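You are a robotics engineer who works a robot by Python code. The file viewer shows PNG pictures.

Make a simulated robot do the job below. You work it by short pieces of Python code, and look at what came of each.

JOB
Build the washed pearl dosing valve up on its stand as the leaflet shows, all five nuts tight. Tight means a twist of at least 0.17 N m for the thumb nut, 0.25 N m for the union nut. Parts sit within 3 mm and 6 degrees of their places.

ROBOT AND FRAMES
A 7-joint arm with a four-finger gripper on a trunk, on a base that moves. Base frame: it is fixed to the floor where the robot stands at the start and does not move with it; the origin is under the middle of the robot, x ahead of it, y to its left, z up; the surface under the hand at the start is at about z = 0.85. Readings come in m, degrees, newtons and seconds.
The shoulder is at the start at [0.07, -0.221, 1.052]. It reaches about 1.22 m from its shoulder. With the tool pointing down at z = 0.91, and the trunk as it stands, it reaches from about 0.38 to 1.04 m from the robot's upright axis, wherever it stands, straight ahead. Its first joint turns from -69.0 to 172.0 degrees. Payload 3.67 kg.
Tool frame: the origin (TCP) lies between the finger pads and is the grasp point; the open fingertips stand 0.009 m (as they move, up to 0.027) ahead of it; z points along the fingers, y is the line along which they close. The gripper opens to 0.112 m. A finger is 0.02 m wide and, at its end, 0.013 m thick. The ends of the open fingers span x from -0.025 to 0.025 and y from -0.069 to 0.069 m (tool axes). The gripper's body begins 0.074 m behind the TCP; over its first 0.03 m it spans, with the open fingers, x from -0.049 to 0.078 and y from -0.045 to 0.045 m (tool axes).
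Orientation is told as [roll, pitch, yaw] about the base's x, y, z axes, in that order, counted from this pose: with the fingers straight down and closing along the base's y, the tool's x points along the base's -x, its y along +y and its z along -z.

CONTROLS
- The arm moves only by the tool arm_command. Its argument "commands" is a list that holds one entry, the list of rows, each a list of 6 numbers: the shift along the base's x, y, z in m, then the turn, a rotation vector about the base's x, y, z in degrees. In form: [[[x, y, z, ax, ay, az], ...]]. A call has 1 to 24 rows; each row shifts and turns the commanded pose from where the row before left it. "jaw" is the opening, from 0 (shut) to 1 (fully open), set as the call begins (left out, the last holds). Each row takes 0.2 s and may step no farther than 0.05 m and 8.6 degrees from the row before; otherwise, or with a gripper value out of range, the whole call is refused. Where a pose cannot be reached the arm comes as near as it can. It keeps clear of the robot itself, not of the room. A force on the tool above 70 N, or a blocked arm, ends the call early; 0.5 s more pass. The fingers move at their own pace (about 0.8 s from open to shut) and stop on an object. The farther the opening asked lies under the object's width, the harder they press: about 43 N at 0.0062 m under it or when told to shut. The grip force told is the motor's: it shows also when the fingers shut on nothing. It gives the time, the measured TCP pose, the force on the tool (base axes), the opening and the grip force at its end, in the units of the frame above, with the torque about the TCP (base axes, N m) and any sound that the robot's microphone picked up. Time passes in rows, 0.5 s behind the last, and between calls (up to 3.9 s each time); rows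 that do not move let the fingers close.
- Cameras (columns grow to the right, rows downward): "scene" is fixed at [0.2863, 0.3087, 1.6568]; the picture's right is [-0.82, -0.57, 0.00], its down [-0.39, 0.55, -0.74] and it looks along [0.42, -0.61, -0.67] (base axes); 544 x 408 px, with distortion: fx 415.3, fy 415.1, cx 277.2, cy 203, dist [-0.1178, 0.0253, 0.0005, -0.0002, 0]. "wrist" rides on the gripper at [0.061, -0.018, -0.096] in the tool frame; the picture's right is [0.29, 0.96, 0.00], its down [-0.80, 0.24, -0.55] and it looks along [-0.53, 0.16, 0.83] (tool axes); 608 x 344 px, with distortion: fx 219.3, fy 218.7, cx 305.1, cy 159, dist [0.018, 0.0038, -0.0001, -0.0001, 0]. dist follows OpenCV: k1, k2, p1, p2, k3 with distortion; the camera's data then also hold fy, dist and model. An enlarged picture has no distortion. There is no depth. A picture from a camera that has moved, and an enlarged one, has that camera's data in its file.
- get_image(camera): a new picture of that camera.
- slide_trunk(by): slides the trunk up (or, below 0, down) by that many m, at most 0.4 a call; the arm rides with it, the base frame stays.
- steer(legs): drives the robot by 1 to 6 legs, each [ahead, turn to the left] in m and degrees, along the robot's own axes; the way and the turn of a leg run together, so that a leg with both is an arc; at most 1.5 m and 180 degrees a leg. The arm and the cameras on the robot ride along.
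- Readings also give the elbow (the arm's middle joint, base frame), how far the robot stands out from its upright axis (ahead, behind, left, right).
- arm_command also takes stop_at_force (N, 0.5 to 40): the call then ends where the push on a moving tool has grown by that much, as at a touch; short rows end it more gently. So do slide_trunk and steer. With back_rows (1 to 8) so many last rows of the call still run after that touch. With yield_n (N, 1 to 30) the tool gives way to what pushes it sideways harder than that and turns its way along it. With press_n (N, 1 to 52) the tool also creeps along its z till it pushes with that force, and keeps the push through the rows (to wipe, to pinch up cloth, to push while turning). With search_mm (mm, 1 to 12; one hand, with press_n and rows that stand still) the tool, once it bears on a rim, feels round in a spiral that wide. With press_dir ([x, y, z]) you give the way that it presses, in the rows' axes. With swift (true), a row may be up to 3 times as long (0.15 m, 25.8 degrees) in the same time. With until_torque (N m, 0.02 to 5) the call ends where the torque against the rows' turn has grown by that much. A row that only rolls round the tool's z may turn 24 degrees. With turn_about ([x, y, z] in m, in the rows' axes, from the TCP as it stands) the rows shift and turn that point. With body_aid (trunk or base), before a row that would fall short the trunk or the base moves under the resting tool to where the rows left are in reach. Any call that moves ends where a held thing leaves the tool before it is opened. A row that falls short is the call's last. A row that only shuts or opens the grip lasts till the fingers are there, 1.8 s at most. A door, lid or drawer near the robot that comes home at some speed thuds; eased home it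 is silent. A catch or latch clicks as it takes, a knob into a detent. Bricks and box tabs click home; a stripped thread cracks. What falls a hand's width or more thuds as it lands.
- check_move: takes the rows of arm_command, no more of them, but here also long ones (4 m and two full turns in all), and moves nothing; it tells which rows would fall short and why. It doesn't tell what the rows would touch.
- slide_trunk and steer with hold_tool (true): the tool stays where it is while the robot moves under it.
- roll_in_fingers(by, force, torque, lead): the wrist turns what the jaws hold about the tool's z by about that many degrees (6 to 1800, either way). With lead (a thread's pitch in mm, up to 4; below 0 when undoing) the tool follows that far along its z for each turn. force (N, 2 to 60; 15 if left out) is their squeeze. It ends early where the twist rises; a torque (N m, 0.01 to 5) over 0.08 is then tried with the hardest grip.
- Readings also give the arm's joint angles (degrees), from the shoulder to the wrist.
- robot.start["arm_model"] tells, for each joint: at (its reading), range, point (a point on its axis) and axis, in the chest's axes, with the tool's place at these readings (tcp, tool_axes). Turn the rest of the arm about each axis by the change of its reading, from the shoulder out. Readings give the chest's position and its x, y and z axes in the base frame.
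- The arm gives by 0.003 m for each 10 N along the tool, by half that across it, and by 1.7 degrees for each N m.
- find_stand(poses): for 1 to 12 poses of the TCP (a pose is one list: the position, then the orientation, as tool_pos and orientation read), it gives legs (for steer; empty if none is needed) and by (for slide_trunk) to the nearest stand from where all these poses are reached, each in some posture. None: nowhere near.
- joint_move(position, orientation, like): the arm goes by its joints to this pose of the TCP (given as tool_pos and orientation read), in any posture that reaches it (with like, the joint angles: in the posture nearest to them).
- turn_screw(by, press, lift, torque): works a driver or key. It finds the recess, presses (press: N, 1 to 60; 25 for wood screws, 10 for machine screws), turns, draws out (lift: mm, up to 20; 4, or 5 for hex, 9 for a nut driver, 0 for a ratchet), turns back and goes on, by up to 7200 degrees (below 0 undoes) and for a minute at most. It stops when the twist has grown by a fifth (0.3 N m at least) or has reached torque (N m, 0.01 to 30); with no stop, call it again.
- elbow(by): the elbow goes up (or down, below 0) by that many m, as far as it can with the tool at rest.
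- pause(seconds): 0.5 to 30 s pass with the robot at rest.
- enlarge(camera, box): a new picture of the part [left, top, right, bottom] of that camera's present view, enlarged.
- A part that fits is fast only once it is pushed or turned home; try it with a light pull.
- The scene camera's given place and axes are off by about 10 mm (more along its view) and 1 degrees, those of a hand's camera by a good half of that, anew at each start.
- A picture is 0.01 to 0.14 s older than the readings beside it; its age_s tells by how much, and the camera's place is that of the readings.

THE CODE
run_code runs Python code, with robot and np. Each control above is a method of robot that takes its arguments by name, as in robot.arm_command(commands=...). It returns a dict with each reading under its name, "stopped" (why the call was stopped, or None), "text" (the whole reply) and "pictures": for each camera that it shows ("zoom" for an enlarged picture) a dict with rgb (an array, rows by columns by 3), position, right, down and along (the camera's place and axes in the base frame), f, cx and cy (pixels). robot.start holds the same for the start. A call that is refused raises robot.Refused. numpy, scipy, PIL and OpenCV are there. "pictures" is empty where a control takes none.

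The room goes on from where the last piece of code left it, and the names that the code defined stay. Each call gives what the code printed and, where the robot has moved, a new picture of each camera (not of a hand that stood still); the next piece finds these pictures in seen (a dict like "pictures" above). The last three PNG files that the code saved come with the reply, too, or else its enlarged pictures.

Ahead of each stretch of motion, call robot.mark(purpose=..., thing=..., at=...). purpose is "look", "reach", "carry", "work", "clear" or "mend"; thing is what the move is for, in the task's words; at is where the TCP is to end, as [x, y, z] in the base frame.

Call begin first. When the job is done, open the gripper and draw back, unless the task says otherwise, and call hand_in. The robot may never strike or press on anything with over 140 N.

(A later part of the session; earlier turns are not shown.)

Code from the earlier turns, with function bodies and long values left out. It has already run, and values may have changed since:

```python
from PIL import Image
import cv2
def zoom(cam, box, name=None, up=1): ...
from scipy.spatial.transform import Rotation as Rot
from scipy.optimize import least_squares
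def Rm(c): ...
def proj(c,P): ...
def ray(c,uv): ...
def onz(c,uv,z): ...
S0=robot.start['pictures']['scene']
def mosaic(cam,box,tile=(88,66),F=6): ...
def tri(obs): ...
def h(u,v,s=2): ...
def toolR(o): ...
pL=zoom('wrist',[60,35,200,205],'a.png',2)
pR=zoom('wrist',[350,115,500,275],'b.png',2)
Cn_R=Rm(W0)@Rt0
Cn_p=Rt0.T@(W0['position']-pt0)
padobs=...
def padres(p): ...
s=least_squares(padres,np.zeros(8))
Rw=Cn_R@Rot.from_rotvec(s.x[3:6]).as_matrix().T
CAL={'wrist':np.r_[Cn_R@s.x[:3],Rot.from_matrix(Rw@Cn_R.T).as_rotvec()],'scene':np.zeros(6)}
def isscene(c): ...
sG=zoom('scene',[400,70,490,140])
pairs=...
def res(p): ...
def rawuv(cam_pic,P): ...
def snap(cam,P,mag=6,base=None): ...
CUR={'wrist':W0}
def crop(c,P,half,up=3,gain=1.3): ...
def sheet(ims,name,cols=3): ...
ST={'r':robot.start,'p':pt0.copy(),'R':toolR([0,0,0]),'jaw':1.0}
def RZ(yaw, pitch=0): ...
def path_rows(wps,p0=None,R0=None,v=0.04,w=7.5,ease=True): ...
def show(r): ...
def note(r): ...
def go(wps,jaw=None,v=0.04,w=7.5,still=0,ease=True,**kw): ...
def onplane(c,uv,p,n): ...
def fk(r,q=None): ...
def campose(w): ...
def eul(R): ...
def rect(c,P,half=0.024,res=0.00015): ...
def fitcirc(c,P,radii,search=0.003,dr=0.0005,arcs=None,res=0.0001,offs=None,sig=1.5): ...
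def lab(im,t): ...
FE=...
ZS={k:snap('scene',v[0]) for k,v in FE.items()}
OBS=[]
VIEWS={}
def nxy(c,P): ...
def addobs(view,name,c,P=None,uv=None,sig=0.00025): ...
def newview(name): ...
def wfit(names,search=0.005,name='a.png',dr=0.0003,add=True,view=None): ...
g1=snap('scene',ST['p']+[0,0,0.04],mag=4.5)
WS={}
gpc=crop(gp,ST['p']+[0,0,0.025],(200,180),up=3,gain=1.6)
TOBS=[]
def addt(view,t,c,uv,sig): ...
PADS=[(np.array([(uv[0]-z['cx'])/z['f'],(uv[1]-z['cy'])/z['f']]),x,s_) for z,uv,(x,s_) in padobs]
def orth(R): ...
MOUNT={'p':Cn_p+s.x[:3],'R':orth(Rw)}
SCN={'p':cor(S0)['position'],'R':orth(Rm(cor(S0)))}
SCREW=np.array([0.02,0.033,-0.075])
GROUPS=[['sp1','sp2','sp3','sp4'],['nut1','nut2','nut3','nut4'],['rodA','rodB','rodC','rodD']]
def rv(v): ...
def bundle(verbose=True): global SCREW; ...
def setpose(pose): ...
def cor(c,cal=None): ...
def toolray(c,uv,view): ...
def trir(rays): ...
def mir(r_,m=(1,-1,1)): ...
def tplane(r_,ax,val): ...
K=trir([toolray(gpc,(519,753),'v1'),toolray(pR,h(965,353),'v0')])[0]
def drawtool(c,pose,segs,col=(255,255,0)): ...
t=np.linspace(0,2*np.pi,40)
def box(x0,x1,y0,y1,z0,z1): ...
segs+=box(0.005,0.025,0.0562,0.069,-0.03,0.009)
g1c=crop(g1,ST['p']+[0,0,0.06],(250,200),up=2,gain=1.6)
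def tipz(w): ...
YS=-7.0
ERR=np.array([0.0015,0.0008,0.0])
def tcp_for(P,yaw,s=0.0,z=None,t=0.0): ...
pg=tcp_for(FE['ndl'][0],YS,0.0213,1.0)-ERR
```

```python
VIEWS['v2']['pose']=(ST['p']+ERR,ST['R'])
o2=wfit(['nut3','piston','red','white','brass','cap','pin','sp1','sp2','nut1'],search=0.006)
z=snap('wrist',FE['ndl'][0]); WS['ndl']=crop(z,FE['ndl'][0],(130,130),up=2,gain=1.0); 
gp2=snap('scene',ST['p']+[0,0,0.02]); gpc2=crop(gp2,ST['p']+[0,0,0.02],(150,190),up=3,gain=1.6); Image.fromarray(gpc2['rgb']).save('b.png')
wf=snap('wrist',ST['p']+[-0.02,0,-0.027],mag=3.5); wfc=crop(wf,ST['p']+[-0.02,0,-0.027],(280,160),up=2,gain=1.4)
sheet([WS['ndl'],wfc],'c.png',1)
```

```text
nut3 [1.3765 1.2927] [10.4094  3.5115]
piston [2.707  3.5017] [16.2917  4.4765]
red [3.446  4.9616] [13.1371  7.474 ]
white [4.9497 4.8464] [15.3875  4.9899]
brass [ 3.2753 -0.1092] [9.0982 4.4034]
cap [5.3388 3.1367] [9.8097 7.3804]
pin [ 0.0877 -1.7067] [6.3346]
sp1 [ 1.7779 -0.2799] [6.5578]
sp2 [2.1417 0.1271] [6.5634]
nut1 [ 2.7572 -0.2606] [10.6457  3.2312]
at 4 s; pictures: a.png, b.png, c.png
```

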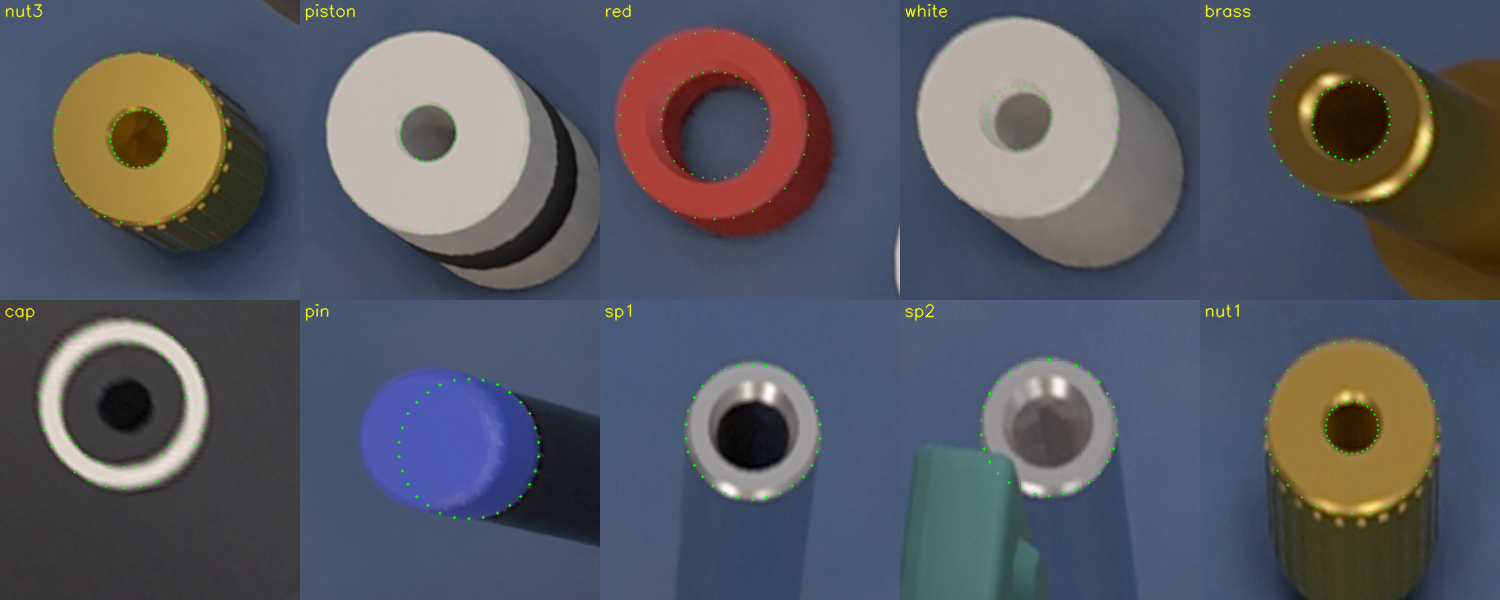

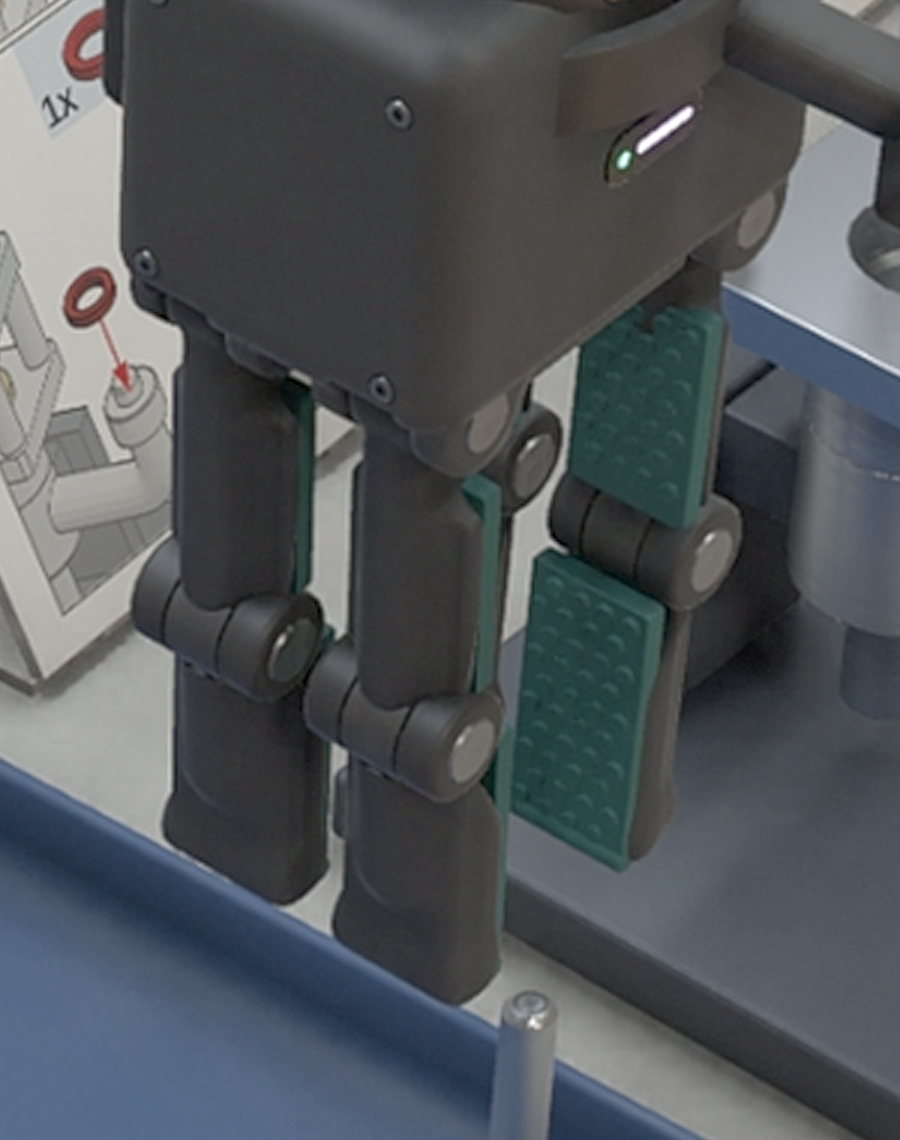

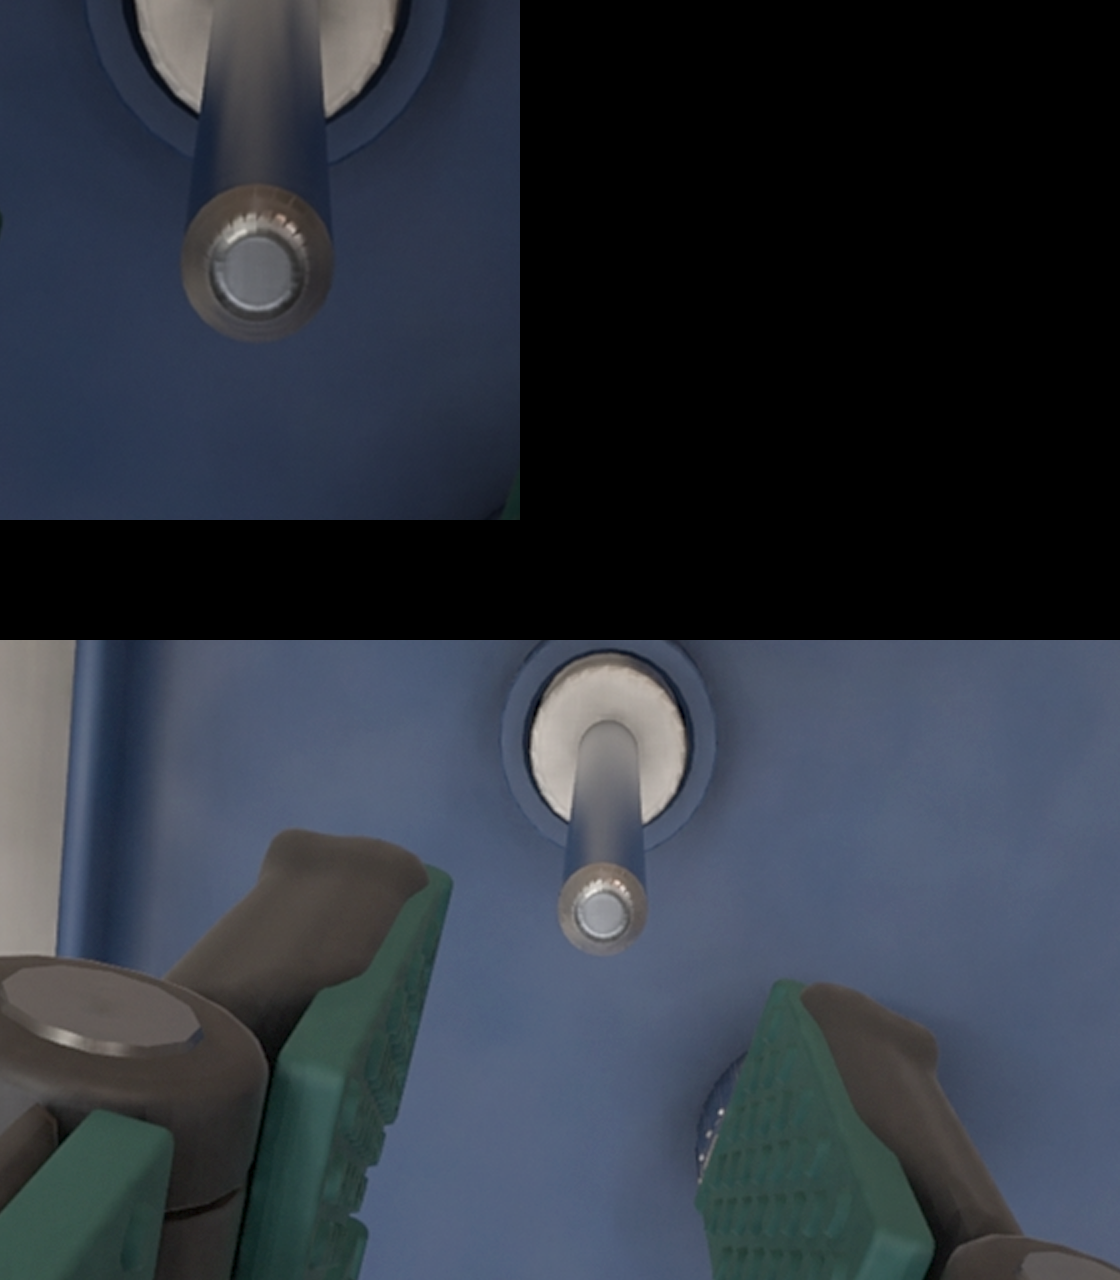

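```python
z,Q=o2['pin']; Q2,rr,ov=fitcirc(z,Q+[0.001,0.0038,0],[0.0057],search=0.0008,dr=0.0003,sig=2.5); addobs('v2','pin',z,Q2)
OBS[:]=[(v,k,xy,0.0006 if v=='v2' else s_) for v,k,xy,s_ in OBS]
addobs('v2','ndl',WS['ndl'],uv=(256,272),sig=0.0006)
addt('v2','s-',gpc2,(146,263),0.0003); addt('v2','s+',gpc2,(379,388),0.0003); addt('v2',(0.025,-0.0126,tipz(0.0252)),gpc2,(627,869),0.0007)
bundle(2)
def intool(P,view=None):
    p,R=VIEWS[view or CUR['name']]['pose']; return R.T@(np.array(P)-p)
print('needle in tool',intool(FE['ndl'][0]))
for uv,y in [((452,236),-0.0126),((778,341),0.0126),((697,555),0.0126)]: print(tplane(toolray(wfc,uv,'v2'),2,tipz(0.0252)))
```

```text
cost 22.193791037656354 mount [ 0.0546 -0.0094 -0.0931] [0.2082 0.268  0.2013] [0.0997 0.0999 0.0788] off [1.1205 0.5967 0.2534] screw [ 0.019   0.0412 -0.0866]
big []
v0 true-cmd [0.6135 0.3348 0.3617] [ 0.0009 -0.0861 -0.0749] sd [0.6762 0.6807 0.6158]
v1 true-cmd [1.8684 0.7727 0.2342] [ 0.1468  0.056  -2.9179] sd [0.6131 0.6305 0.5572]
v2 true-cmd [1.2164 0.8    0.2198] [-0.2056  0.1357 -6.9212] sd [0.656  0.7052 0.6094]
union [ 0.6921 -0.33    0.8714] [0.9 0.8 1.1] 3
nut1 [ 0.9258 -0.3715  0.8661] [1.4 1.  1.1] 4
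nut2 [ 0.868  -0.2283  0.8661] [1.3 1.1 1.1] 2
nut3 [ 0.6923 -0.2426  0.8662] [0.9 1.  1.1] 2
nut4 [0.6606 0.0417 0.8661] [1.2 1.5 1.1] 2
sp1 [ 0.8216 -0.3988  0.8878] [1.1 0.8 1.1] 4
sp2 [ 0.826  -0.3439  0.8878] [1.1 0.9 1.1] 4
sp3 [ 0.8303 -0.2891  0.8879] [1.2 1.  1.1] 3
sp4 [ 0.8348 -0.2341  0.8879] [1.2 1.1 1.1] 2
blue [ 0.9436 -0.2742  0.8564] [1.5 1.1 1.3] 3
white [ 0.8646 -0.0421  0.8601] [1.4 1.4 1.3] 2
red [ 0.8008 -0.1012  0.8558] [1.2 1.3 1.2] 2
piston [ 0.7741 -0.153   0.8663] [1.1 1.2 1.1] 2
brass [0.793  0.008  0.8712] [1.3 1.5 1.2] 2
tube [0.7244 0.0485 0.9   ] [1.4 1.8 1. ] 1
cap [0.93   0.0271 0.8645] [1.6 1.6 1.3] 2
plate [ 0.7758 -0.2445  0.8669] [1.2 1.1 1.4] 2
pin [ 0.6529 -0.1844  0.8966] [0.9 1.1 1. ] 2
tail [ 0.5915 -0.3929  0.8904] [0.7 0.7 1. ] 3
bore [ 0.6678 -0.5441  0.9659] [0.8 0.7 0.9] 3
rodA [ 0.6923 -0.5249  1.0803] [0.8 0.7 0.6] 1
rodB [ 0.6869 -0.5686  1.0804] [0.8 0.7 0.6] 2
rodC [ 0.6486 -0.5195  1.0804] [0.7 0.7 0.6] 2
rodD [ 0.6432 -0.5632  1.0804] [0.7 0.7 0.6] 2
port [ 0.6579 -0.6194  0.9679] [0.9 0.9 1.1] 3
ndl [ 0.6377 -0.3738  0.9541] [0.7 0.7 0.9] 4
needle in tool [ 0.0208 -0.0001  0.0462]
[ 0.0247 -0.013   0.0272]
[0.0246 0.0132 0.0272]
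[0.0057 0.013  0.0272]
at 4 s; pictures: none, as the robot has not moved
```

```python
r=go([(ST['p']+[0.0004,-0.0001,-0.0317],None)],jaw=0.018,v=0.02)
robot.mark(purpose='reach',thing='needle',at=list(map(float,ST['p'])))
r=go([(ST['p'],None)],jaw=0.006,still=1)
newview('v3'); VIEWS['v3']['pose']=(ST['p']+[0.0012,0.0008,0.0002],ST['R'])
def gam(im,g=1.5): return (255*(im/255.)**(1/g)).astype(np.uint8)
def look(P=None,mag=4,name='a.png',smag=6,sh=(150,150)):
    p,R=VIEWS[CUR['name']].get('pose',VIEWS[CUR['name']]['cmd'])
    if P is None: P=p+R@np.array([0.01,0,0.027])
    w=snap('wrist',P,mag=mag); wc=crop(w,P,(200,150),up=3,gain=1.4)
    s_=snap('scene',P,mag=smag); sc=crop(s_,P,(sh[0]*0.9,sh[1]),up=3,gain=1.6)
    Image.fromarray(wc['rgb']).save('w.png'); Image.fromarray(sc['rgb']).save('s.png')
    return wc,sc
wc,sc=look()
```

```text
t 4.6 pos [0.6579, -0.3767, 0.9691] ori [-0.2, 0.1, -6.9] F [0.4, -0.1, 0.4] T [-0.01, 0.02, -0.03] open 0.0174 grip 0.0 stopped None
t 5.3 pos [0.6581, -0.377, 0.9689] ori [-0.2, 0.1, -6.9] F [-0.1, -0.1, -1.1] T [-0.01, 0.0, 0.01] open 0.0077 grip 10.6 stopped None
at 5 s; pictures: scene, wrist, w.png, s.png
```

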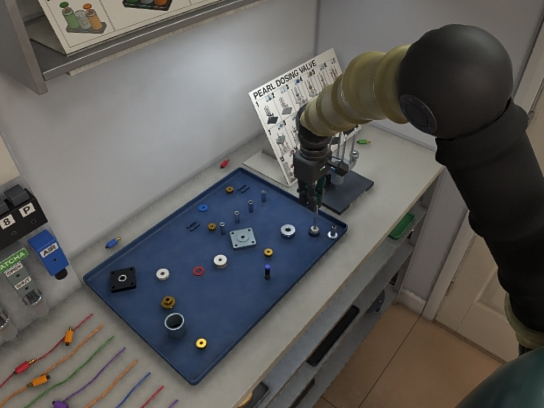

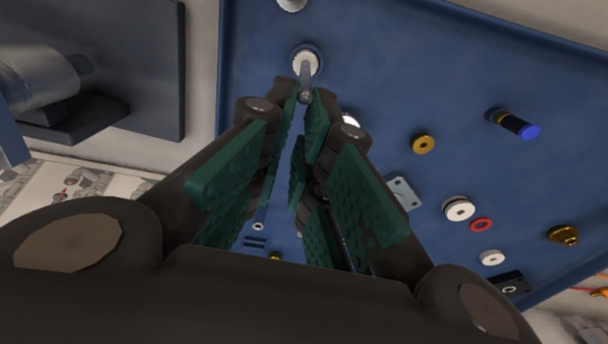

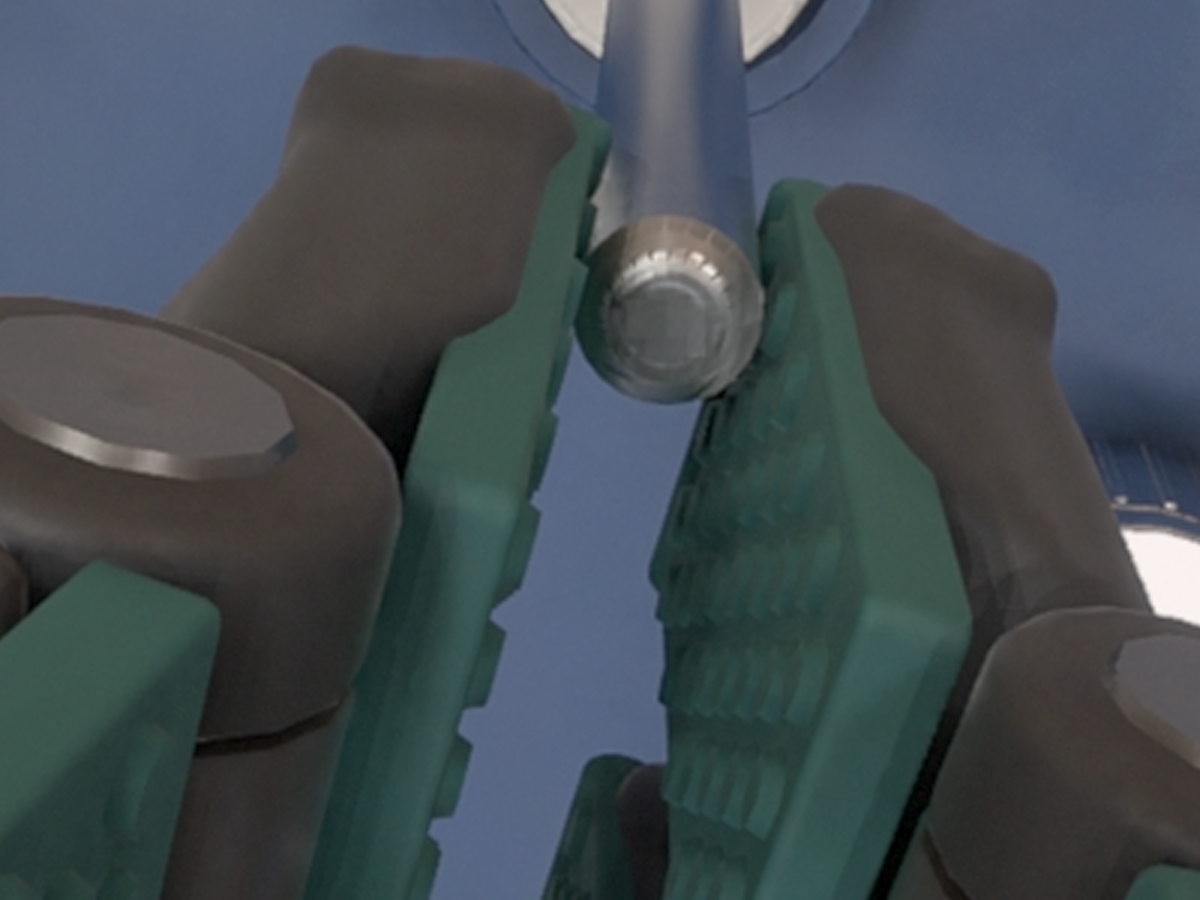

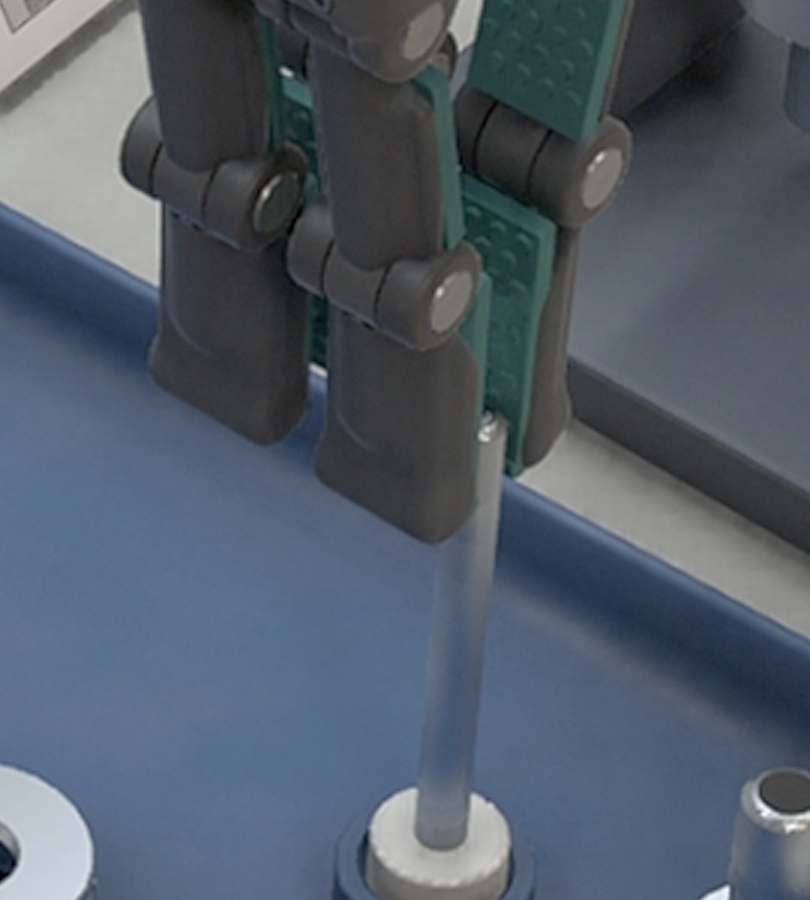

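```python
print(tplane(toolray(wc,(668,322),'v3'),2,0.0145))
ERR=np.array([0.0012,0.0007,0.0002])
ey=np.array([np.sin(np.radians(7)),np.cos(np.radians(7)),0]); ex=np.array([ey[1],-ey[0],0])
pb=tcp_for(FE['bore'][0],YS,0.0212,1.115)-ERR
robot.mark(purpose='carry',thing='needle',at=list(map(float,pb+[0,0,-0.06])))
p0=ST['p'].copy()
r=go([(p0+[0,0,0.04],None),(p0+[0.006,-0.03,0.115],None),(pb+0.075*ey+[0,0,0.01],None),(pb+0.02*ey+[0,0,0.006],None),(pb,None)],v=0.028,still=1)
newview('v4'); VIEWS['v4']['pose']=(ST['p']+ERR,ST['R'])
wc,sc=look(FE['bore'][0]+[0,0,0.06],mag=2.2,smag=4.5,sh=(170,200))
```

```text
[0.0208 0.0001 0.0145]
t 8.2 pos [0.6891, -0.5486, 1.1159] ori [-0.2, 0.1, -6.9] F [-0.1, -0.2, -1.2] T [-0.01, 0.0, 0.02] open 0.0077 grip 10.5 stopped None
at 8 s; pictures: scene, wrist, w.png, s.png
```

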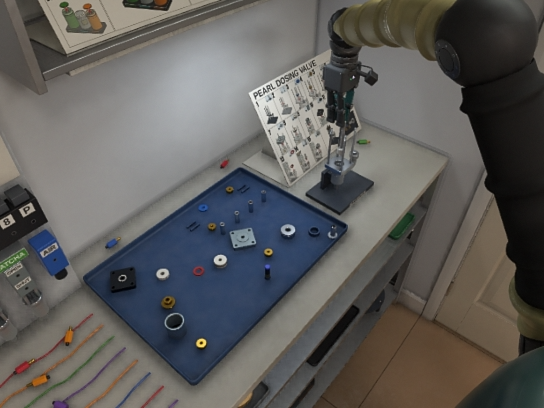

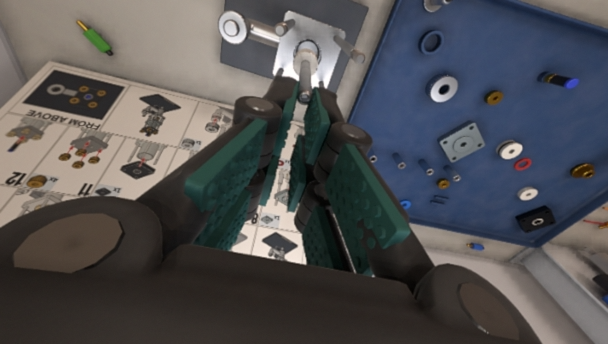

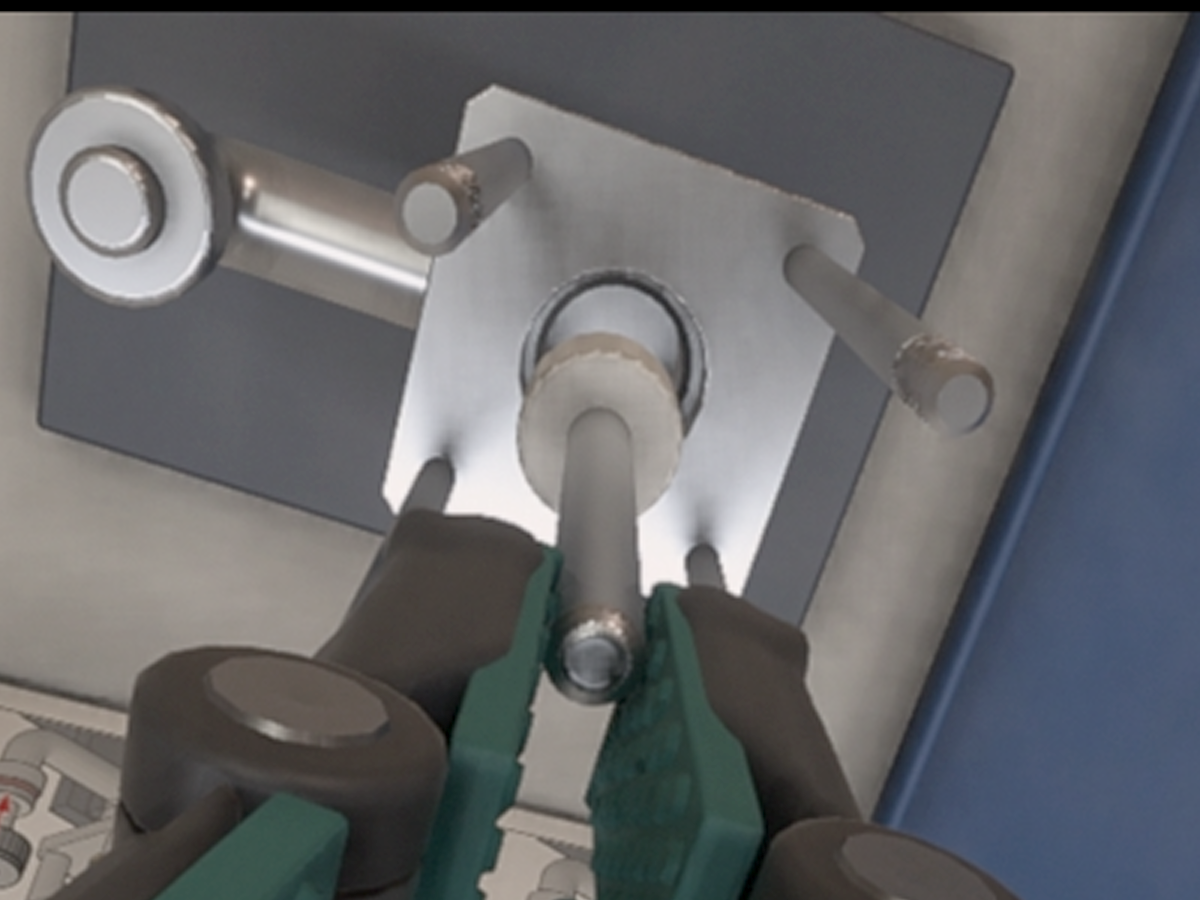

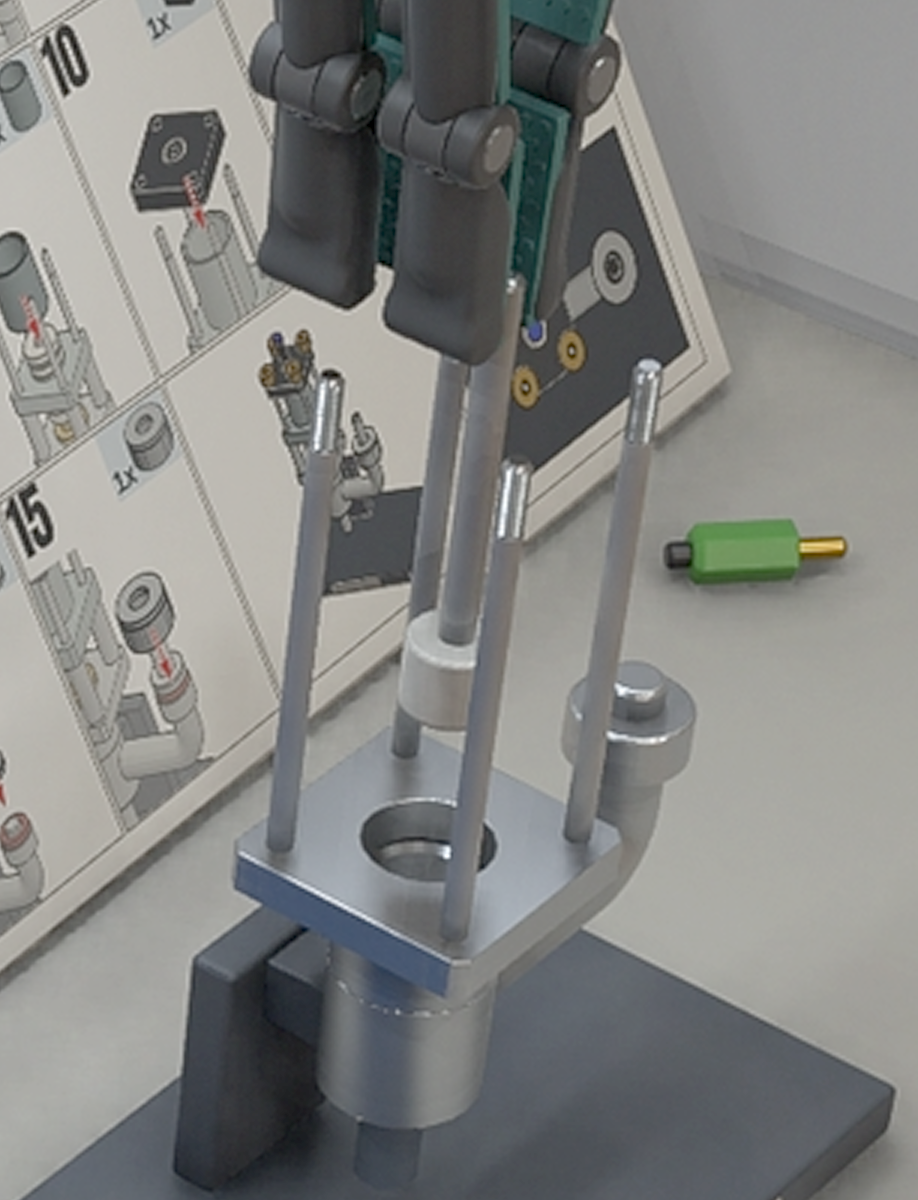

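```python
FE['rodC'][1]=FE['rodD'][1]=FE['rodA'][1]=FE['rodB'][1]=[0.002]; FE['port'][1]=[0.0057]
addobs('v4','rodC',wc,uv=(964,403),sig=0.0008); addobs('v4','rodD',wc,uv=(430,213),sig=0.0008); addobs('v4','port',wc,uv=(107,200),sig=0.0008)
o4=wfit(['union','nut3','plate','piston','red','white','cap','sp1','sp2','sp4','nut2'],search=0.003)
z=snap('wrist',FE['bore'][0]); Q,rr,ov=fitcirc(z,FE['bore'][0],[0.014],arcs=[(80,280)],search=0.002,dr=0,sig=2); addobs('v4','bore',z,Q,sig=0.0008); print(Q)
OBS[:]=[(v,k,xy,max(0.0006,s_) if v=='v4' else s_) for v,k,xy,s_ in OBS]
bundle(1)
for k in ['bore','rodA','rodB','rodC','rodD']: print(k,FE[k][0],intool(FE[k][0]))
# needle head top
zh=VIEWS['v4']['pose'][0][2]-0.101
Ph=np.r_[FE['bore'][0][:2],zh]
z=cor(z); Qw,rw,ov2=fitcirc(z,Ph,[0.0095],arcs=[(30,330)],search=0.003,dr=0.001,sig=2)
zs_=snap('scene',Ph); Qs,rs,ov3=fitcirc(zs_,Ph,[0.0098],search=0.005,dr=0.0006,sig=2)
print(Qw,rw,Qs,rs,tri([(z,proj(z,Qw)[0]),(zs_,proj(zs_,Qs)[0])]))
sheet([ov,ov2,ov3],'b.png')
```

```text
union [1.1671 1.7839] [18.7155  7.9264]
nut3 [1.3687 1.71  ] [10.4409  3.3527]
plate [1.3771 2.1491] [16.406   4.8378]
piston [1.6641 1.7189] [16.0553  4.3867]
red [1.9608 1.9453] [12.9075  7.3487]
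white [2.2391 1.8886] [15.1448  4.4174]
cap [2.8463 2.534 ] [9.7498 7.2264]
sp1 [0.9946 1.662 ] [6.4574]
sp2 [1.1547 1.6962] [6.5203]
sp4 [1.5711 1.9845] [6.5674]
nut2 [1.4433 1.5821] [10.5018  3.2416]
[ 0.6678 -0.5422  0.9659]
cost 29.521164450225577 mount [ 0.0546 -0.0096 -0.093 ] [0.192  0.2403 0.1955] [0.0891 0.0881 0.0754] off [1.1117 0.4591 0.4844] screw [ 0.019   0.041  -0.0866]
big []
v0 true-cmd [0.686  0.3088 0.4954] [-0.0037 -0.0962 -0.0807] sd [0.6018 0.6101 0.5507]
v1 true-cmd [1.8808 0.9762 0.5104] [ 0.1163  0.0516 -2.9394] sd [0.5095 0.5377 0.4696]
v2 true-cmd [1.2508 0.9317 0.4289] [-0.2155  0.1109 -6.9342] sd [0.5384 0.6217 0.5291]
v3 true-cmd [0.9824 0.4982 0.6187] [-0.0815  0.0511 -6.9495] sd [0.6936 0.7363 0.6672]
v4 true-cmd [ 1.143  -0.7361  0.4711] [-0.0571  0.0897 -6.8639] sd [0.5331 0.5741 0.4935]
bore [ 0.6676 -0.5438  0.9665] [0.0213 0.0019 0.1488]
rodA [ 0.6922 -0.5246  1.0809] [-0.0006  0.0238  0.0344]
rodB [ 0.6868 -0.5683  1.0809] [-0.0005 -0.0203  0.0344]
rodC [ 0.6484 -0.5191  1.081 ] [0.0435 0.024  0.0344]
rodD [ 0.643  -0.5629  1.081 ] [ 0.0436 -0.0201  0.0344]
[ 0.6688 -0.5456  1.0143] [0.0103] [ 0.6695 -0.5493  1.0143] [0.0103] (array([ 0.6681, -0.5457,  1.017 ]), array([0.0002, 0.0002]))
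at 8 s; pictures: a.png, b.png
```

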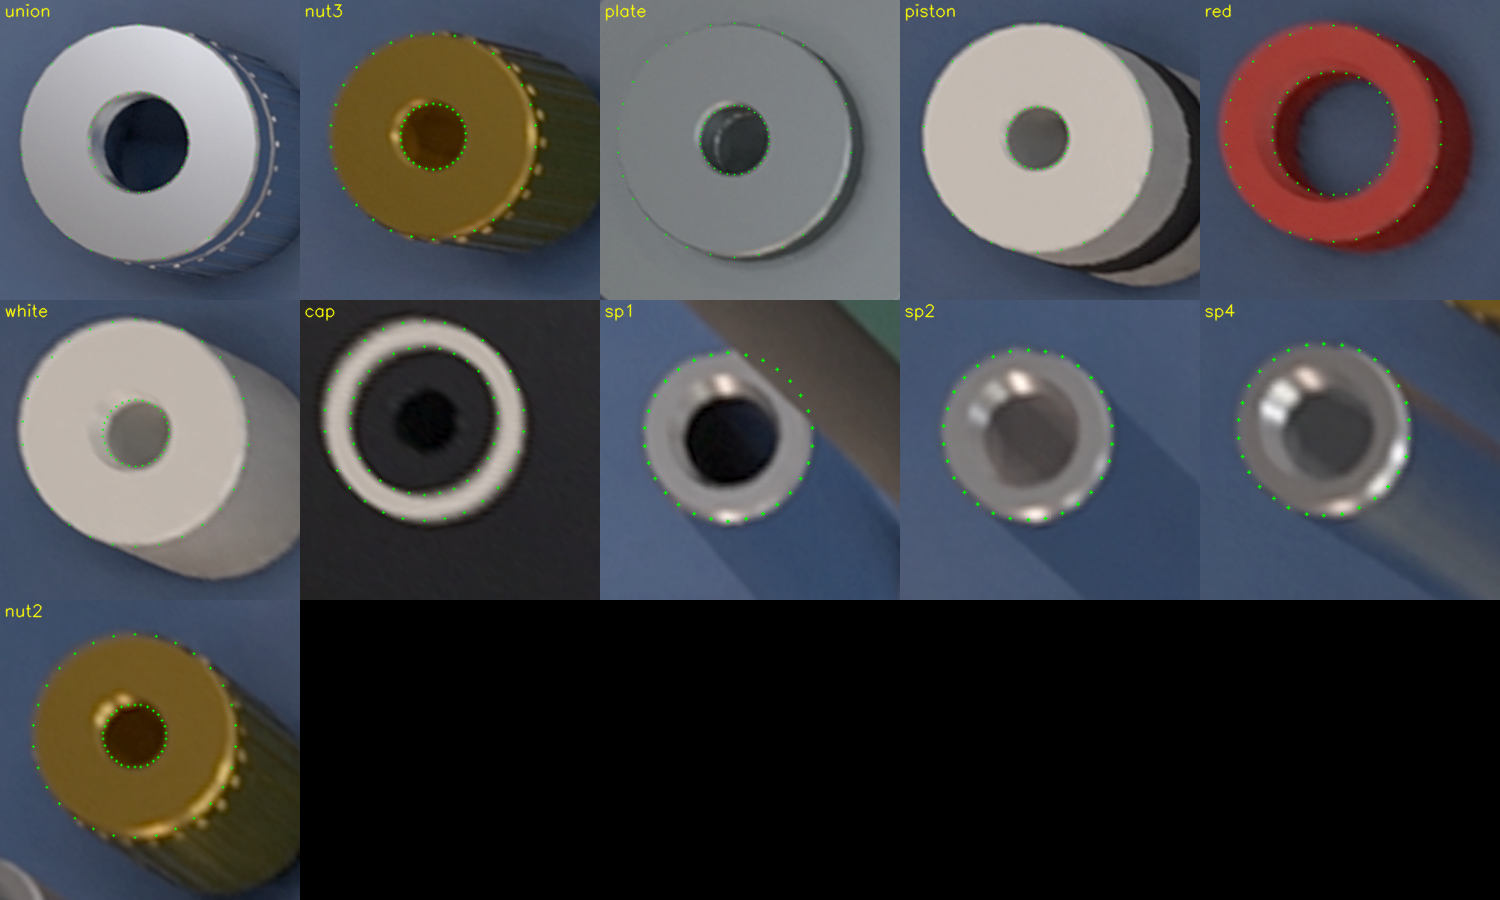

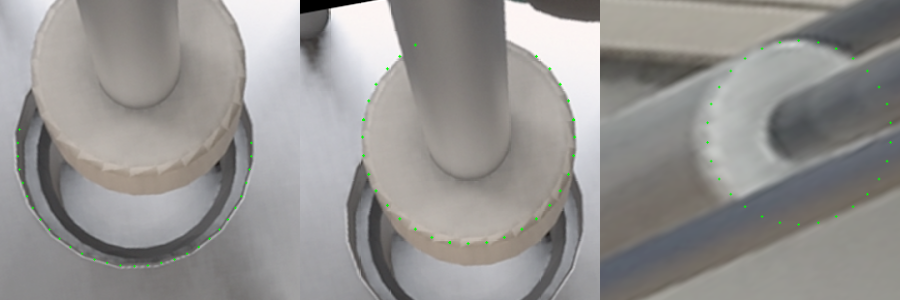

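```python
def localize(names,search=0.002,extra=(),verbose=True,name='a.png',prior=True):
    """pose of the hand in the present view from the known landmarks"""
    V=VIEWS[CUR['name']]; obs=list(extra); ovs=[]
    for k in names:
        if isinstance(k,tuple): k,arc=k
        else: arc=None
        v=FE[k]; c=cor(CUR['wrist']); d=np.linalg.norm(v[0]-c['position'])
        uv=proj(c,v[0])[0]
        if not(4<uv[0]<604 and 4<uv[1]<340): print(k,'out of view'); continue
        z=snap('wrist',v[0],mag=min(6,max(1.5,d/(max(v[1])*2+0.015)*1.2)))
        Q,rr,ov=fitcirc(z,v[0],v[1],dr=0.0002,search=search,sig=2,arcs=None if arc is None else [arc]*len(v[1]))
        ovs.append(lab(ov,k)); obs.append((k,nxy(z,Q))); addobs(CUR['name'],k,z,Q,sig=0.0007)
    if ovs: sheet(ovs,name,5)
    p0,R0=V['pose']; rd=toolR(V['r']['orientation'])
    def f(x):
        p=p0+x[:3]; R=rv(x[3:])@R0; o=[]
        for k,xy in obs:
            q=MOUNT['R']@(R.T@(FE[k][0]-p)-MOUNT['p']); o+=list((q[:2]/q[2]-xy)/(0.0005+0.00015/q[2]))
        return np.r_[o,(p-V['r']['tool_pos'])/0.0015,Rot.from_matrix(R@rd.T).as_rotvec()/0.003]
    o=least_squares(f,np.zeros(6),loss='soft_l1',x_scale=0.001)
    V['pose']=(p0+o.x[:3],rv(o.x[3:])@R0)
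    if verbose: print('pose',V['pose'][0],eul(V['pose'][1]),'true-cmd',(V['pose'][0]-V['cmd'][0])*1000,'res',np.round(o.fun[:-6],1))
    return V['pose']
NV=[4]
def view():
    NV[0]+=1; n='v%d'%NV[0]; newview(n); V=VIEWS[n]; V['usecmd']=False
    V['pose']=(0.5*(ST['p']+[0.001,0.0002,0.0005])+0.5*np.array(ST['r']['tool_pos']),toolR(ST['r']['orientation']))
    return n
r=go([(ST['p']+[-0.0002,0.0016,-0.006],None),(ST['p']+[-0.0002,0.0016,-0.028],None)],v=0.012,stop_at_force=5)
view(); localize(['rodC','rodD','port','union','nut3','plate'])
for k in ['bore','rodA','rodB']: print(k,intool(FE[k][0]))
wc,sc=look(FE['bore'][0]+[0,0,0.05],mag=2.2,smag=4.5,sh=(170,200))
```

```text
t 9.9 pos [0.6885, -0.5468, 1.0878] ori [-0.2, 0.1, -6.9] F [-0.3, 0.1, -0.5] T [-0.01, -0.01, -0.01] open 0.0077 grip 9.3 stopped None
pose [ 0.688  -0.5468  1.0877] [-0.1249  0.2039 -6.9868] true-cmd [ 0.5466 -1.0113  0.8697] res [-0.3  0.2  0.2  0.2  0.  -0.8  0.1  0.6 -0.3 -0.4  0.3  0.1]
bore [0.0202 0.0008 0.1212]
rodA [-0.0015  0.0226  0.0067]
rodB [-0.0015 -0.0215  0.0068]
at 10 s; pictures: scene, wrist, a.png, w.png, s.png
```

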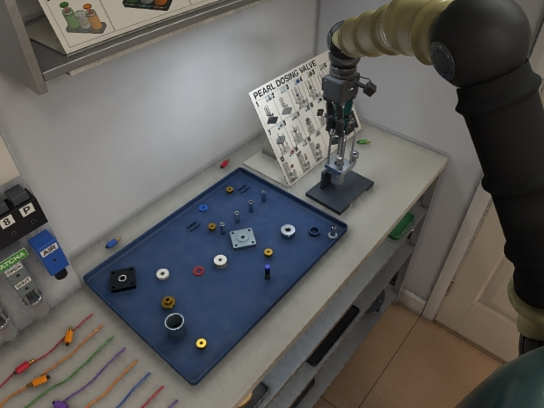

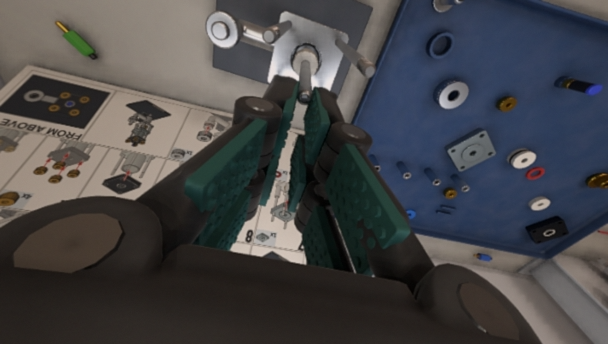

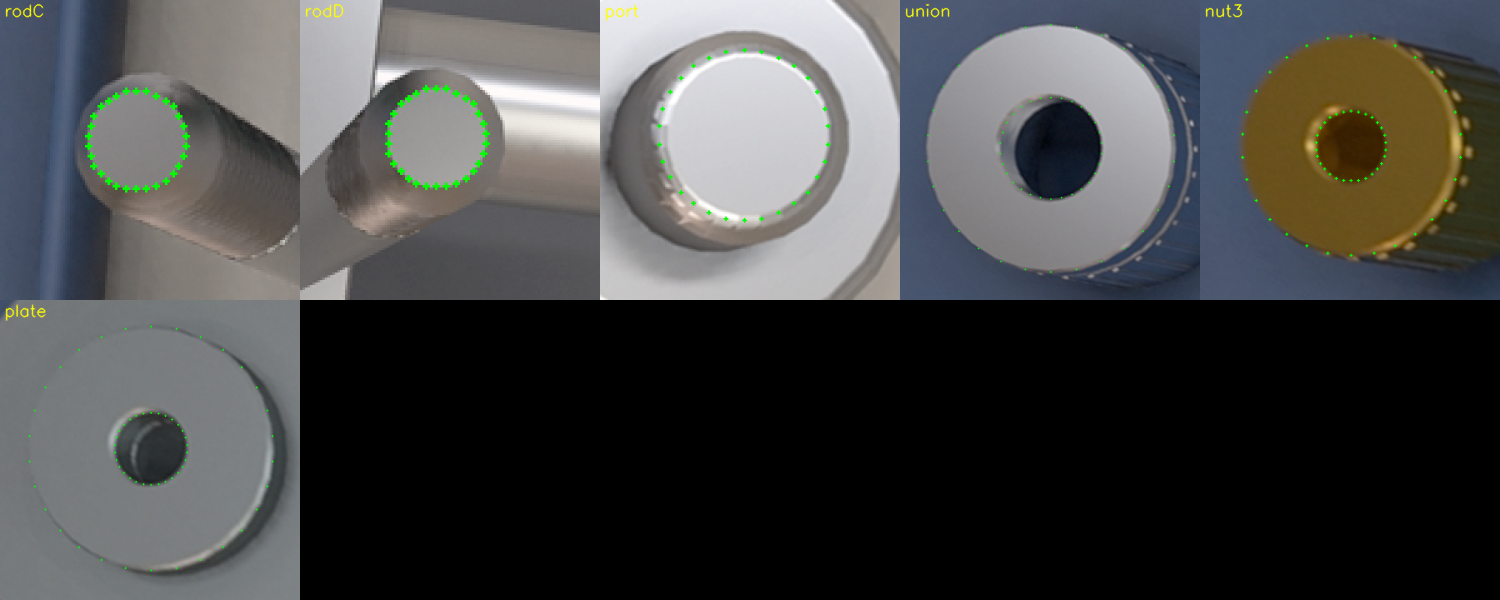

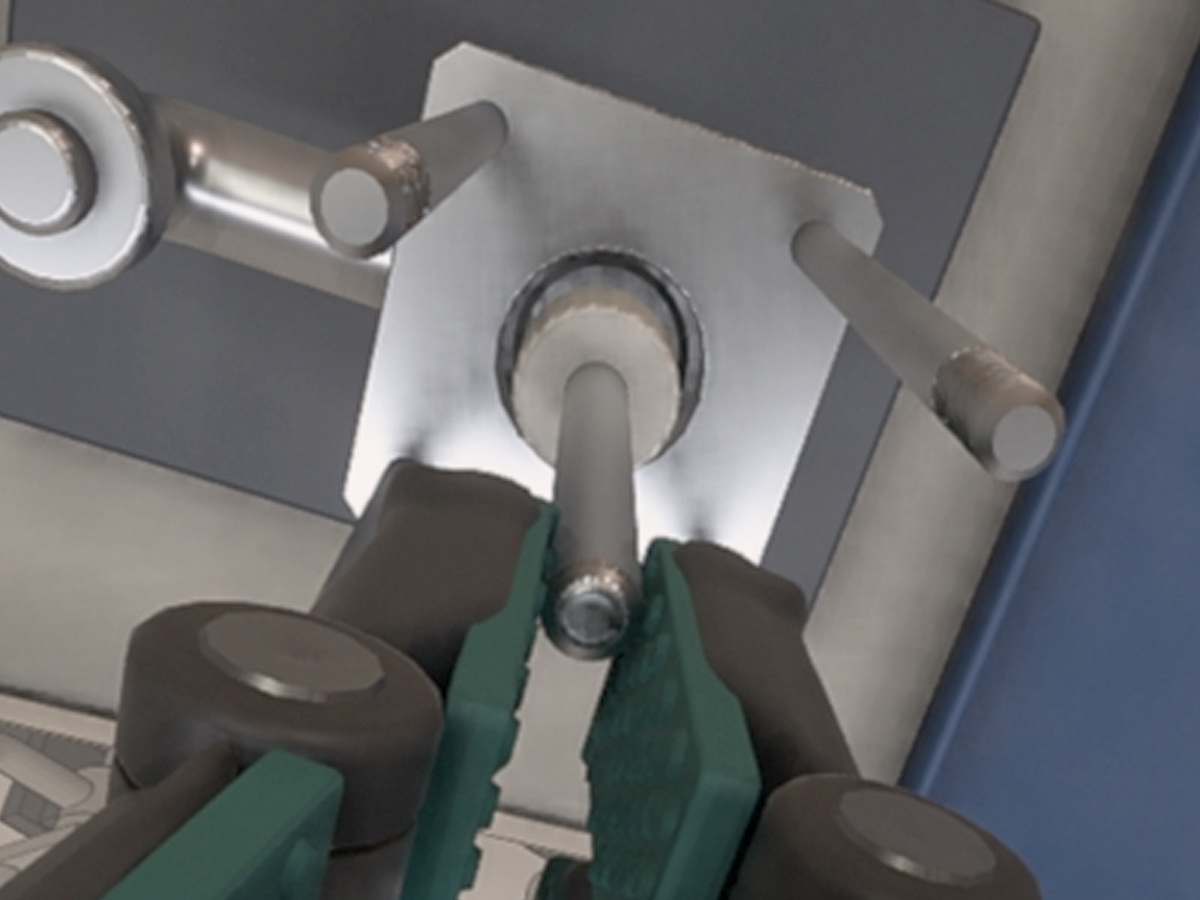

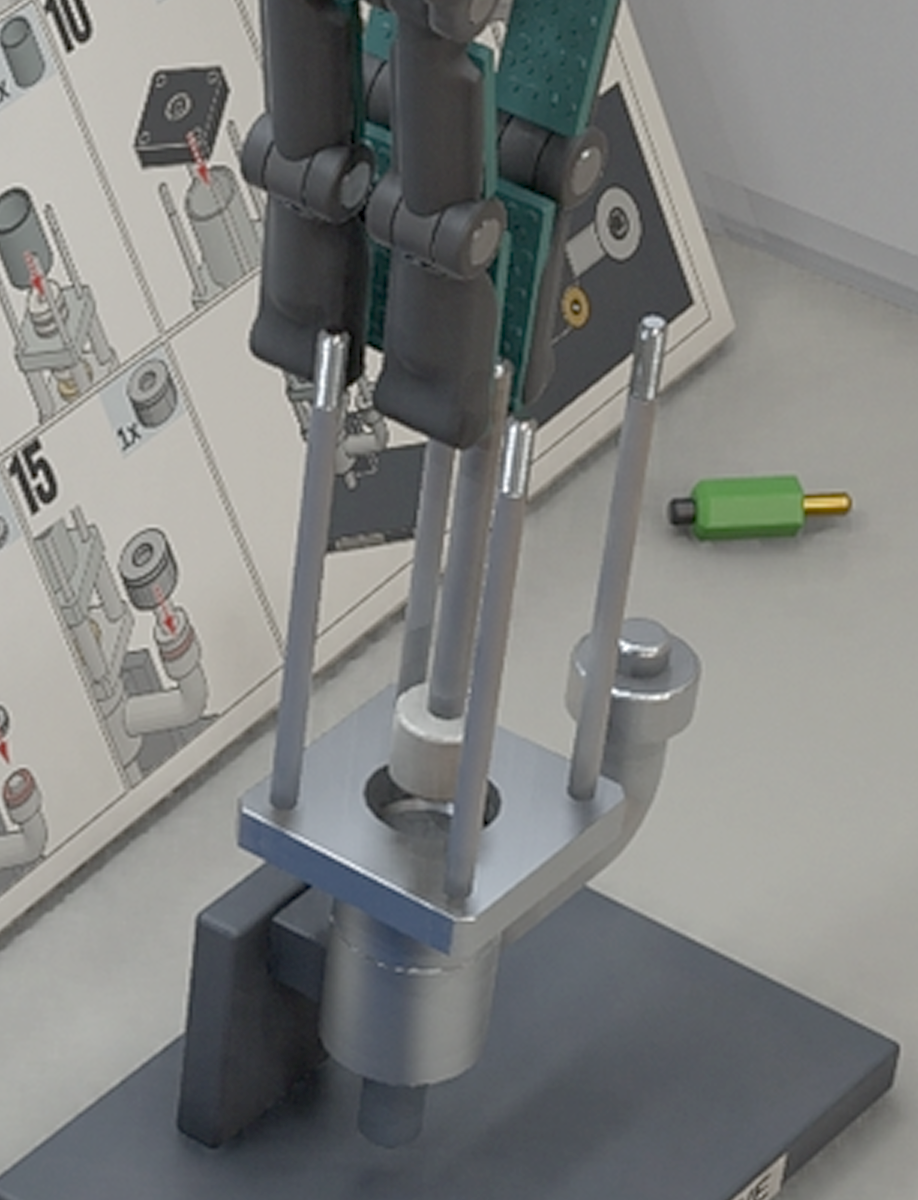

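```python
p0=ST['p'].copy()
r=go([(p0+[0.0009,0.0005,-0.004],None),(p0+[0.0009,0.0005,-0.045],None)],v=0.004,stop_at_force=4)
print(r['text'])
view(); localize(['rodC','rodD','port','union','nut3','plate'])
for k in ['bore','rodA','rodB']: print(k,intool(FE[k][0]))
wc,sc=look(FE['bore'][0]+[0,0,0.05],mag=2.2,smag=4.5,sh=(170,200))
```

```text
t 12.9 pos [0.6908, -0.5453, 1.0502] ori [-0.2, 0.2, -6.9] F [-0.9, -0.2, 1.3] T [0.01, 0.06, 0.02] open 0.0077 grip 10.5 stopped stopped in row 12: the force on the tool changed by as much as was asked; the commanded pose now lies on the row's line, as far along as the tool got
t: 12.9
tool_pos: [0.6908, -0.5453, 1.0502]
orientation: [-0.2, 0.2, -6.9]
ft_force: [-0.9, -0.2, 1.3]
torque: [0.01, 0.06, 0.02]
opening: 0.0077
gripper_force: 10.5
joint angles: [146.8, -0.8, -39.6, 94.4, 23.7, -61.6, -39.4]
elbow: [0.3786, -0.2363, 1.4712]
joints allow a turn about the tool's z of: [240.0, -190.0]
trunk travel left (down, up): [-0.5, 0.34]
robot x, y, heading: [-0.0009, -0.0, -0.4]
stands out: [0.758, 0.28, 0.3, 0.612]
chest position: [0.0001, 0.0002, 1.0522]
chest axes: [[1.0, 0.0, -0.0001], [0.0, 1.0, 0.0003], [0.0001, -0.0003, 1.0]]
stopped in row 12: the force on the tool changed by as much as was asked; the commanded pose now lies on the row's line, as far along as the tool got
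pose [ 0.6898 -0.5455  1.0509] [-0.1477  0.2584 -6.9976] true-cmd [-1.0332 -0.188   0.6726] res [-0.3 -0.   0.4  0.3 -0.3 -0.7  0.1  0.8 -0.2 -0.2  0.4 -0.1]
bore [ 0.0218 -0.0008  0.0844]
rodA [ 0.0003  0.021  -0.0301]
rodB [ 0.0003 -0.0231 -0.03  ]
at 13 s; pictures: scene, wrist, a.png, w.png, s.png
```

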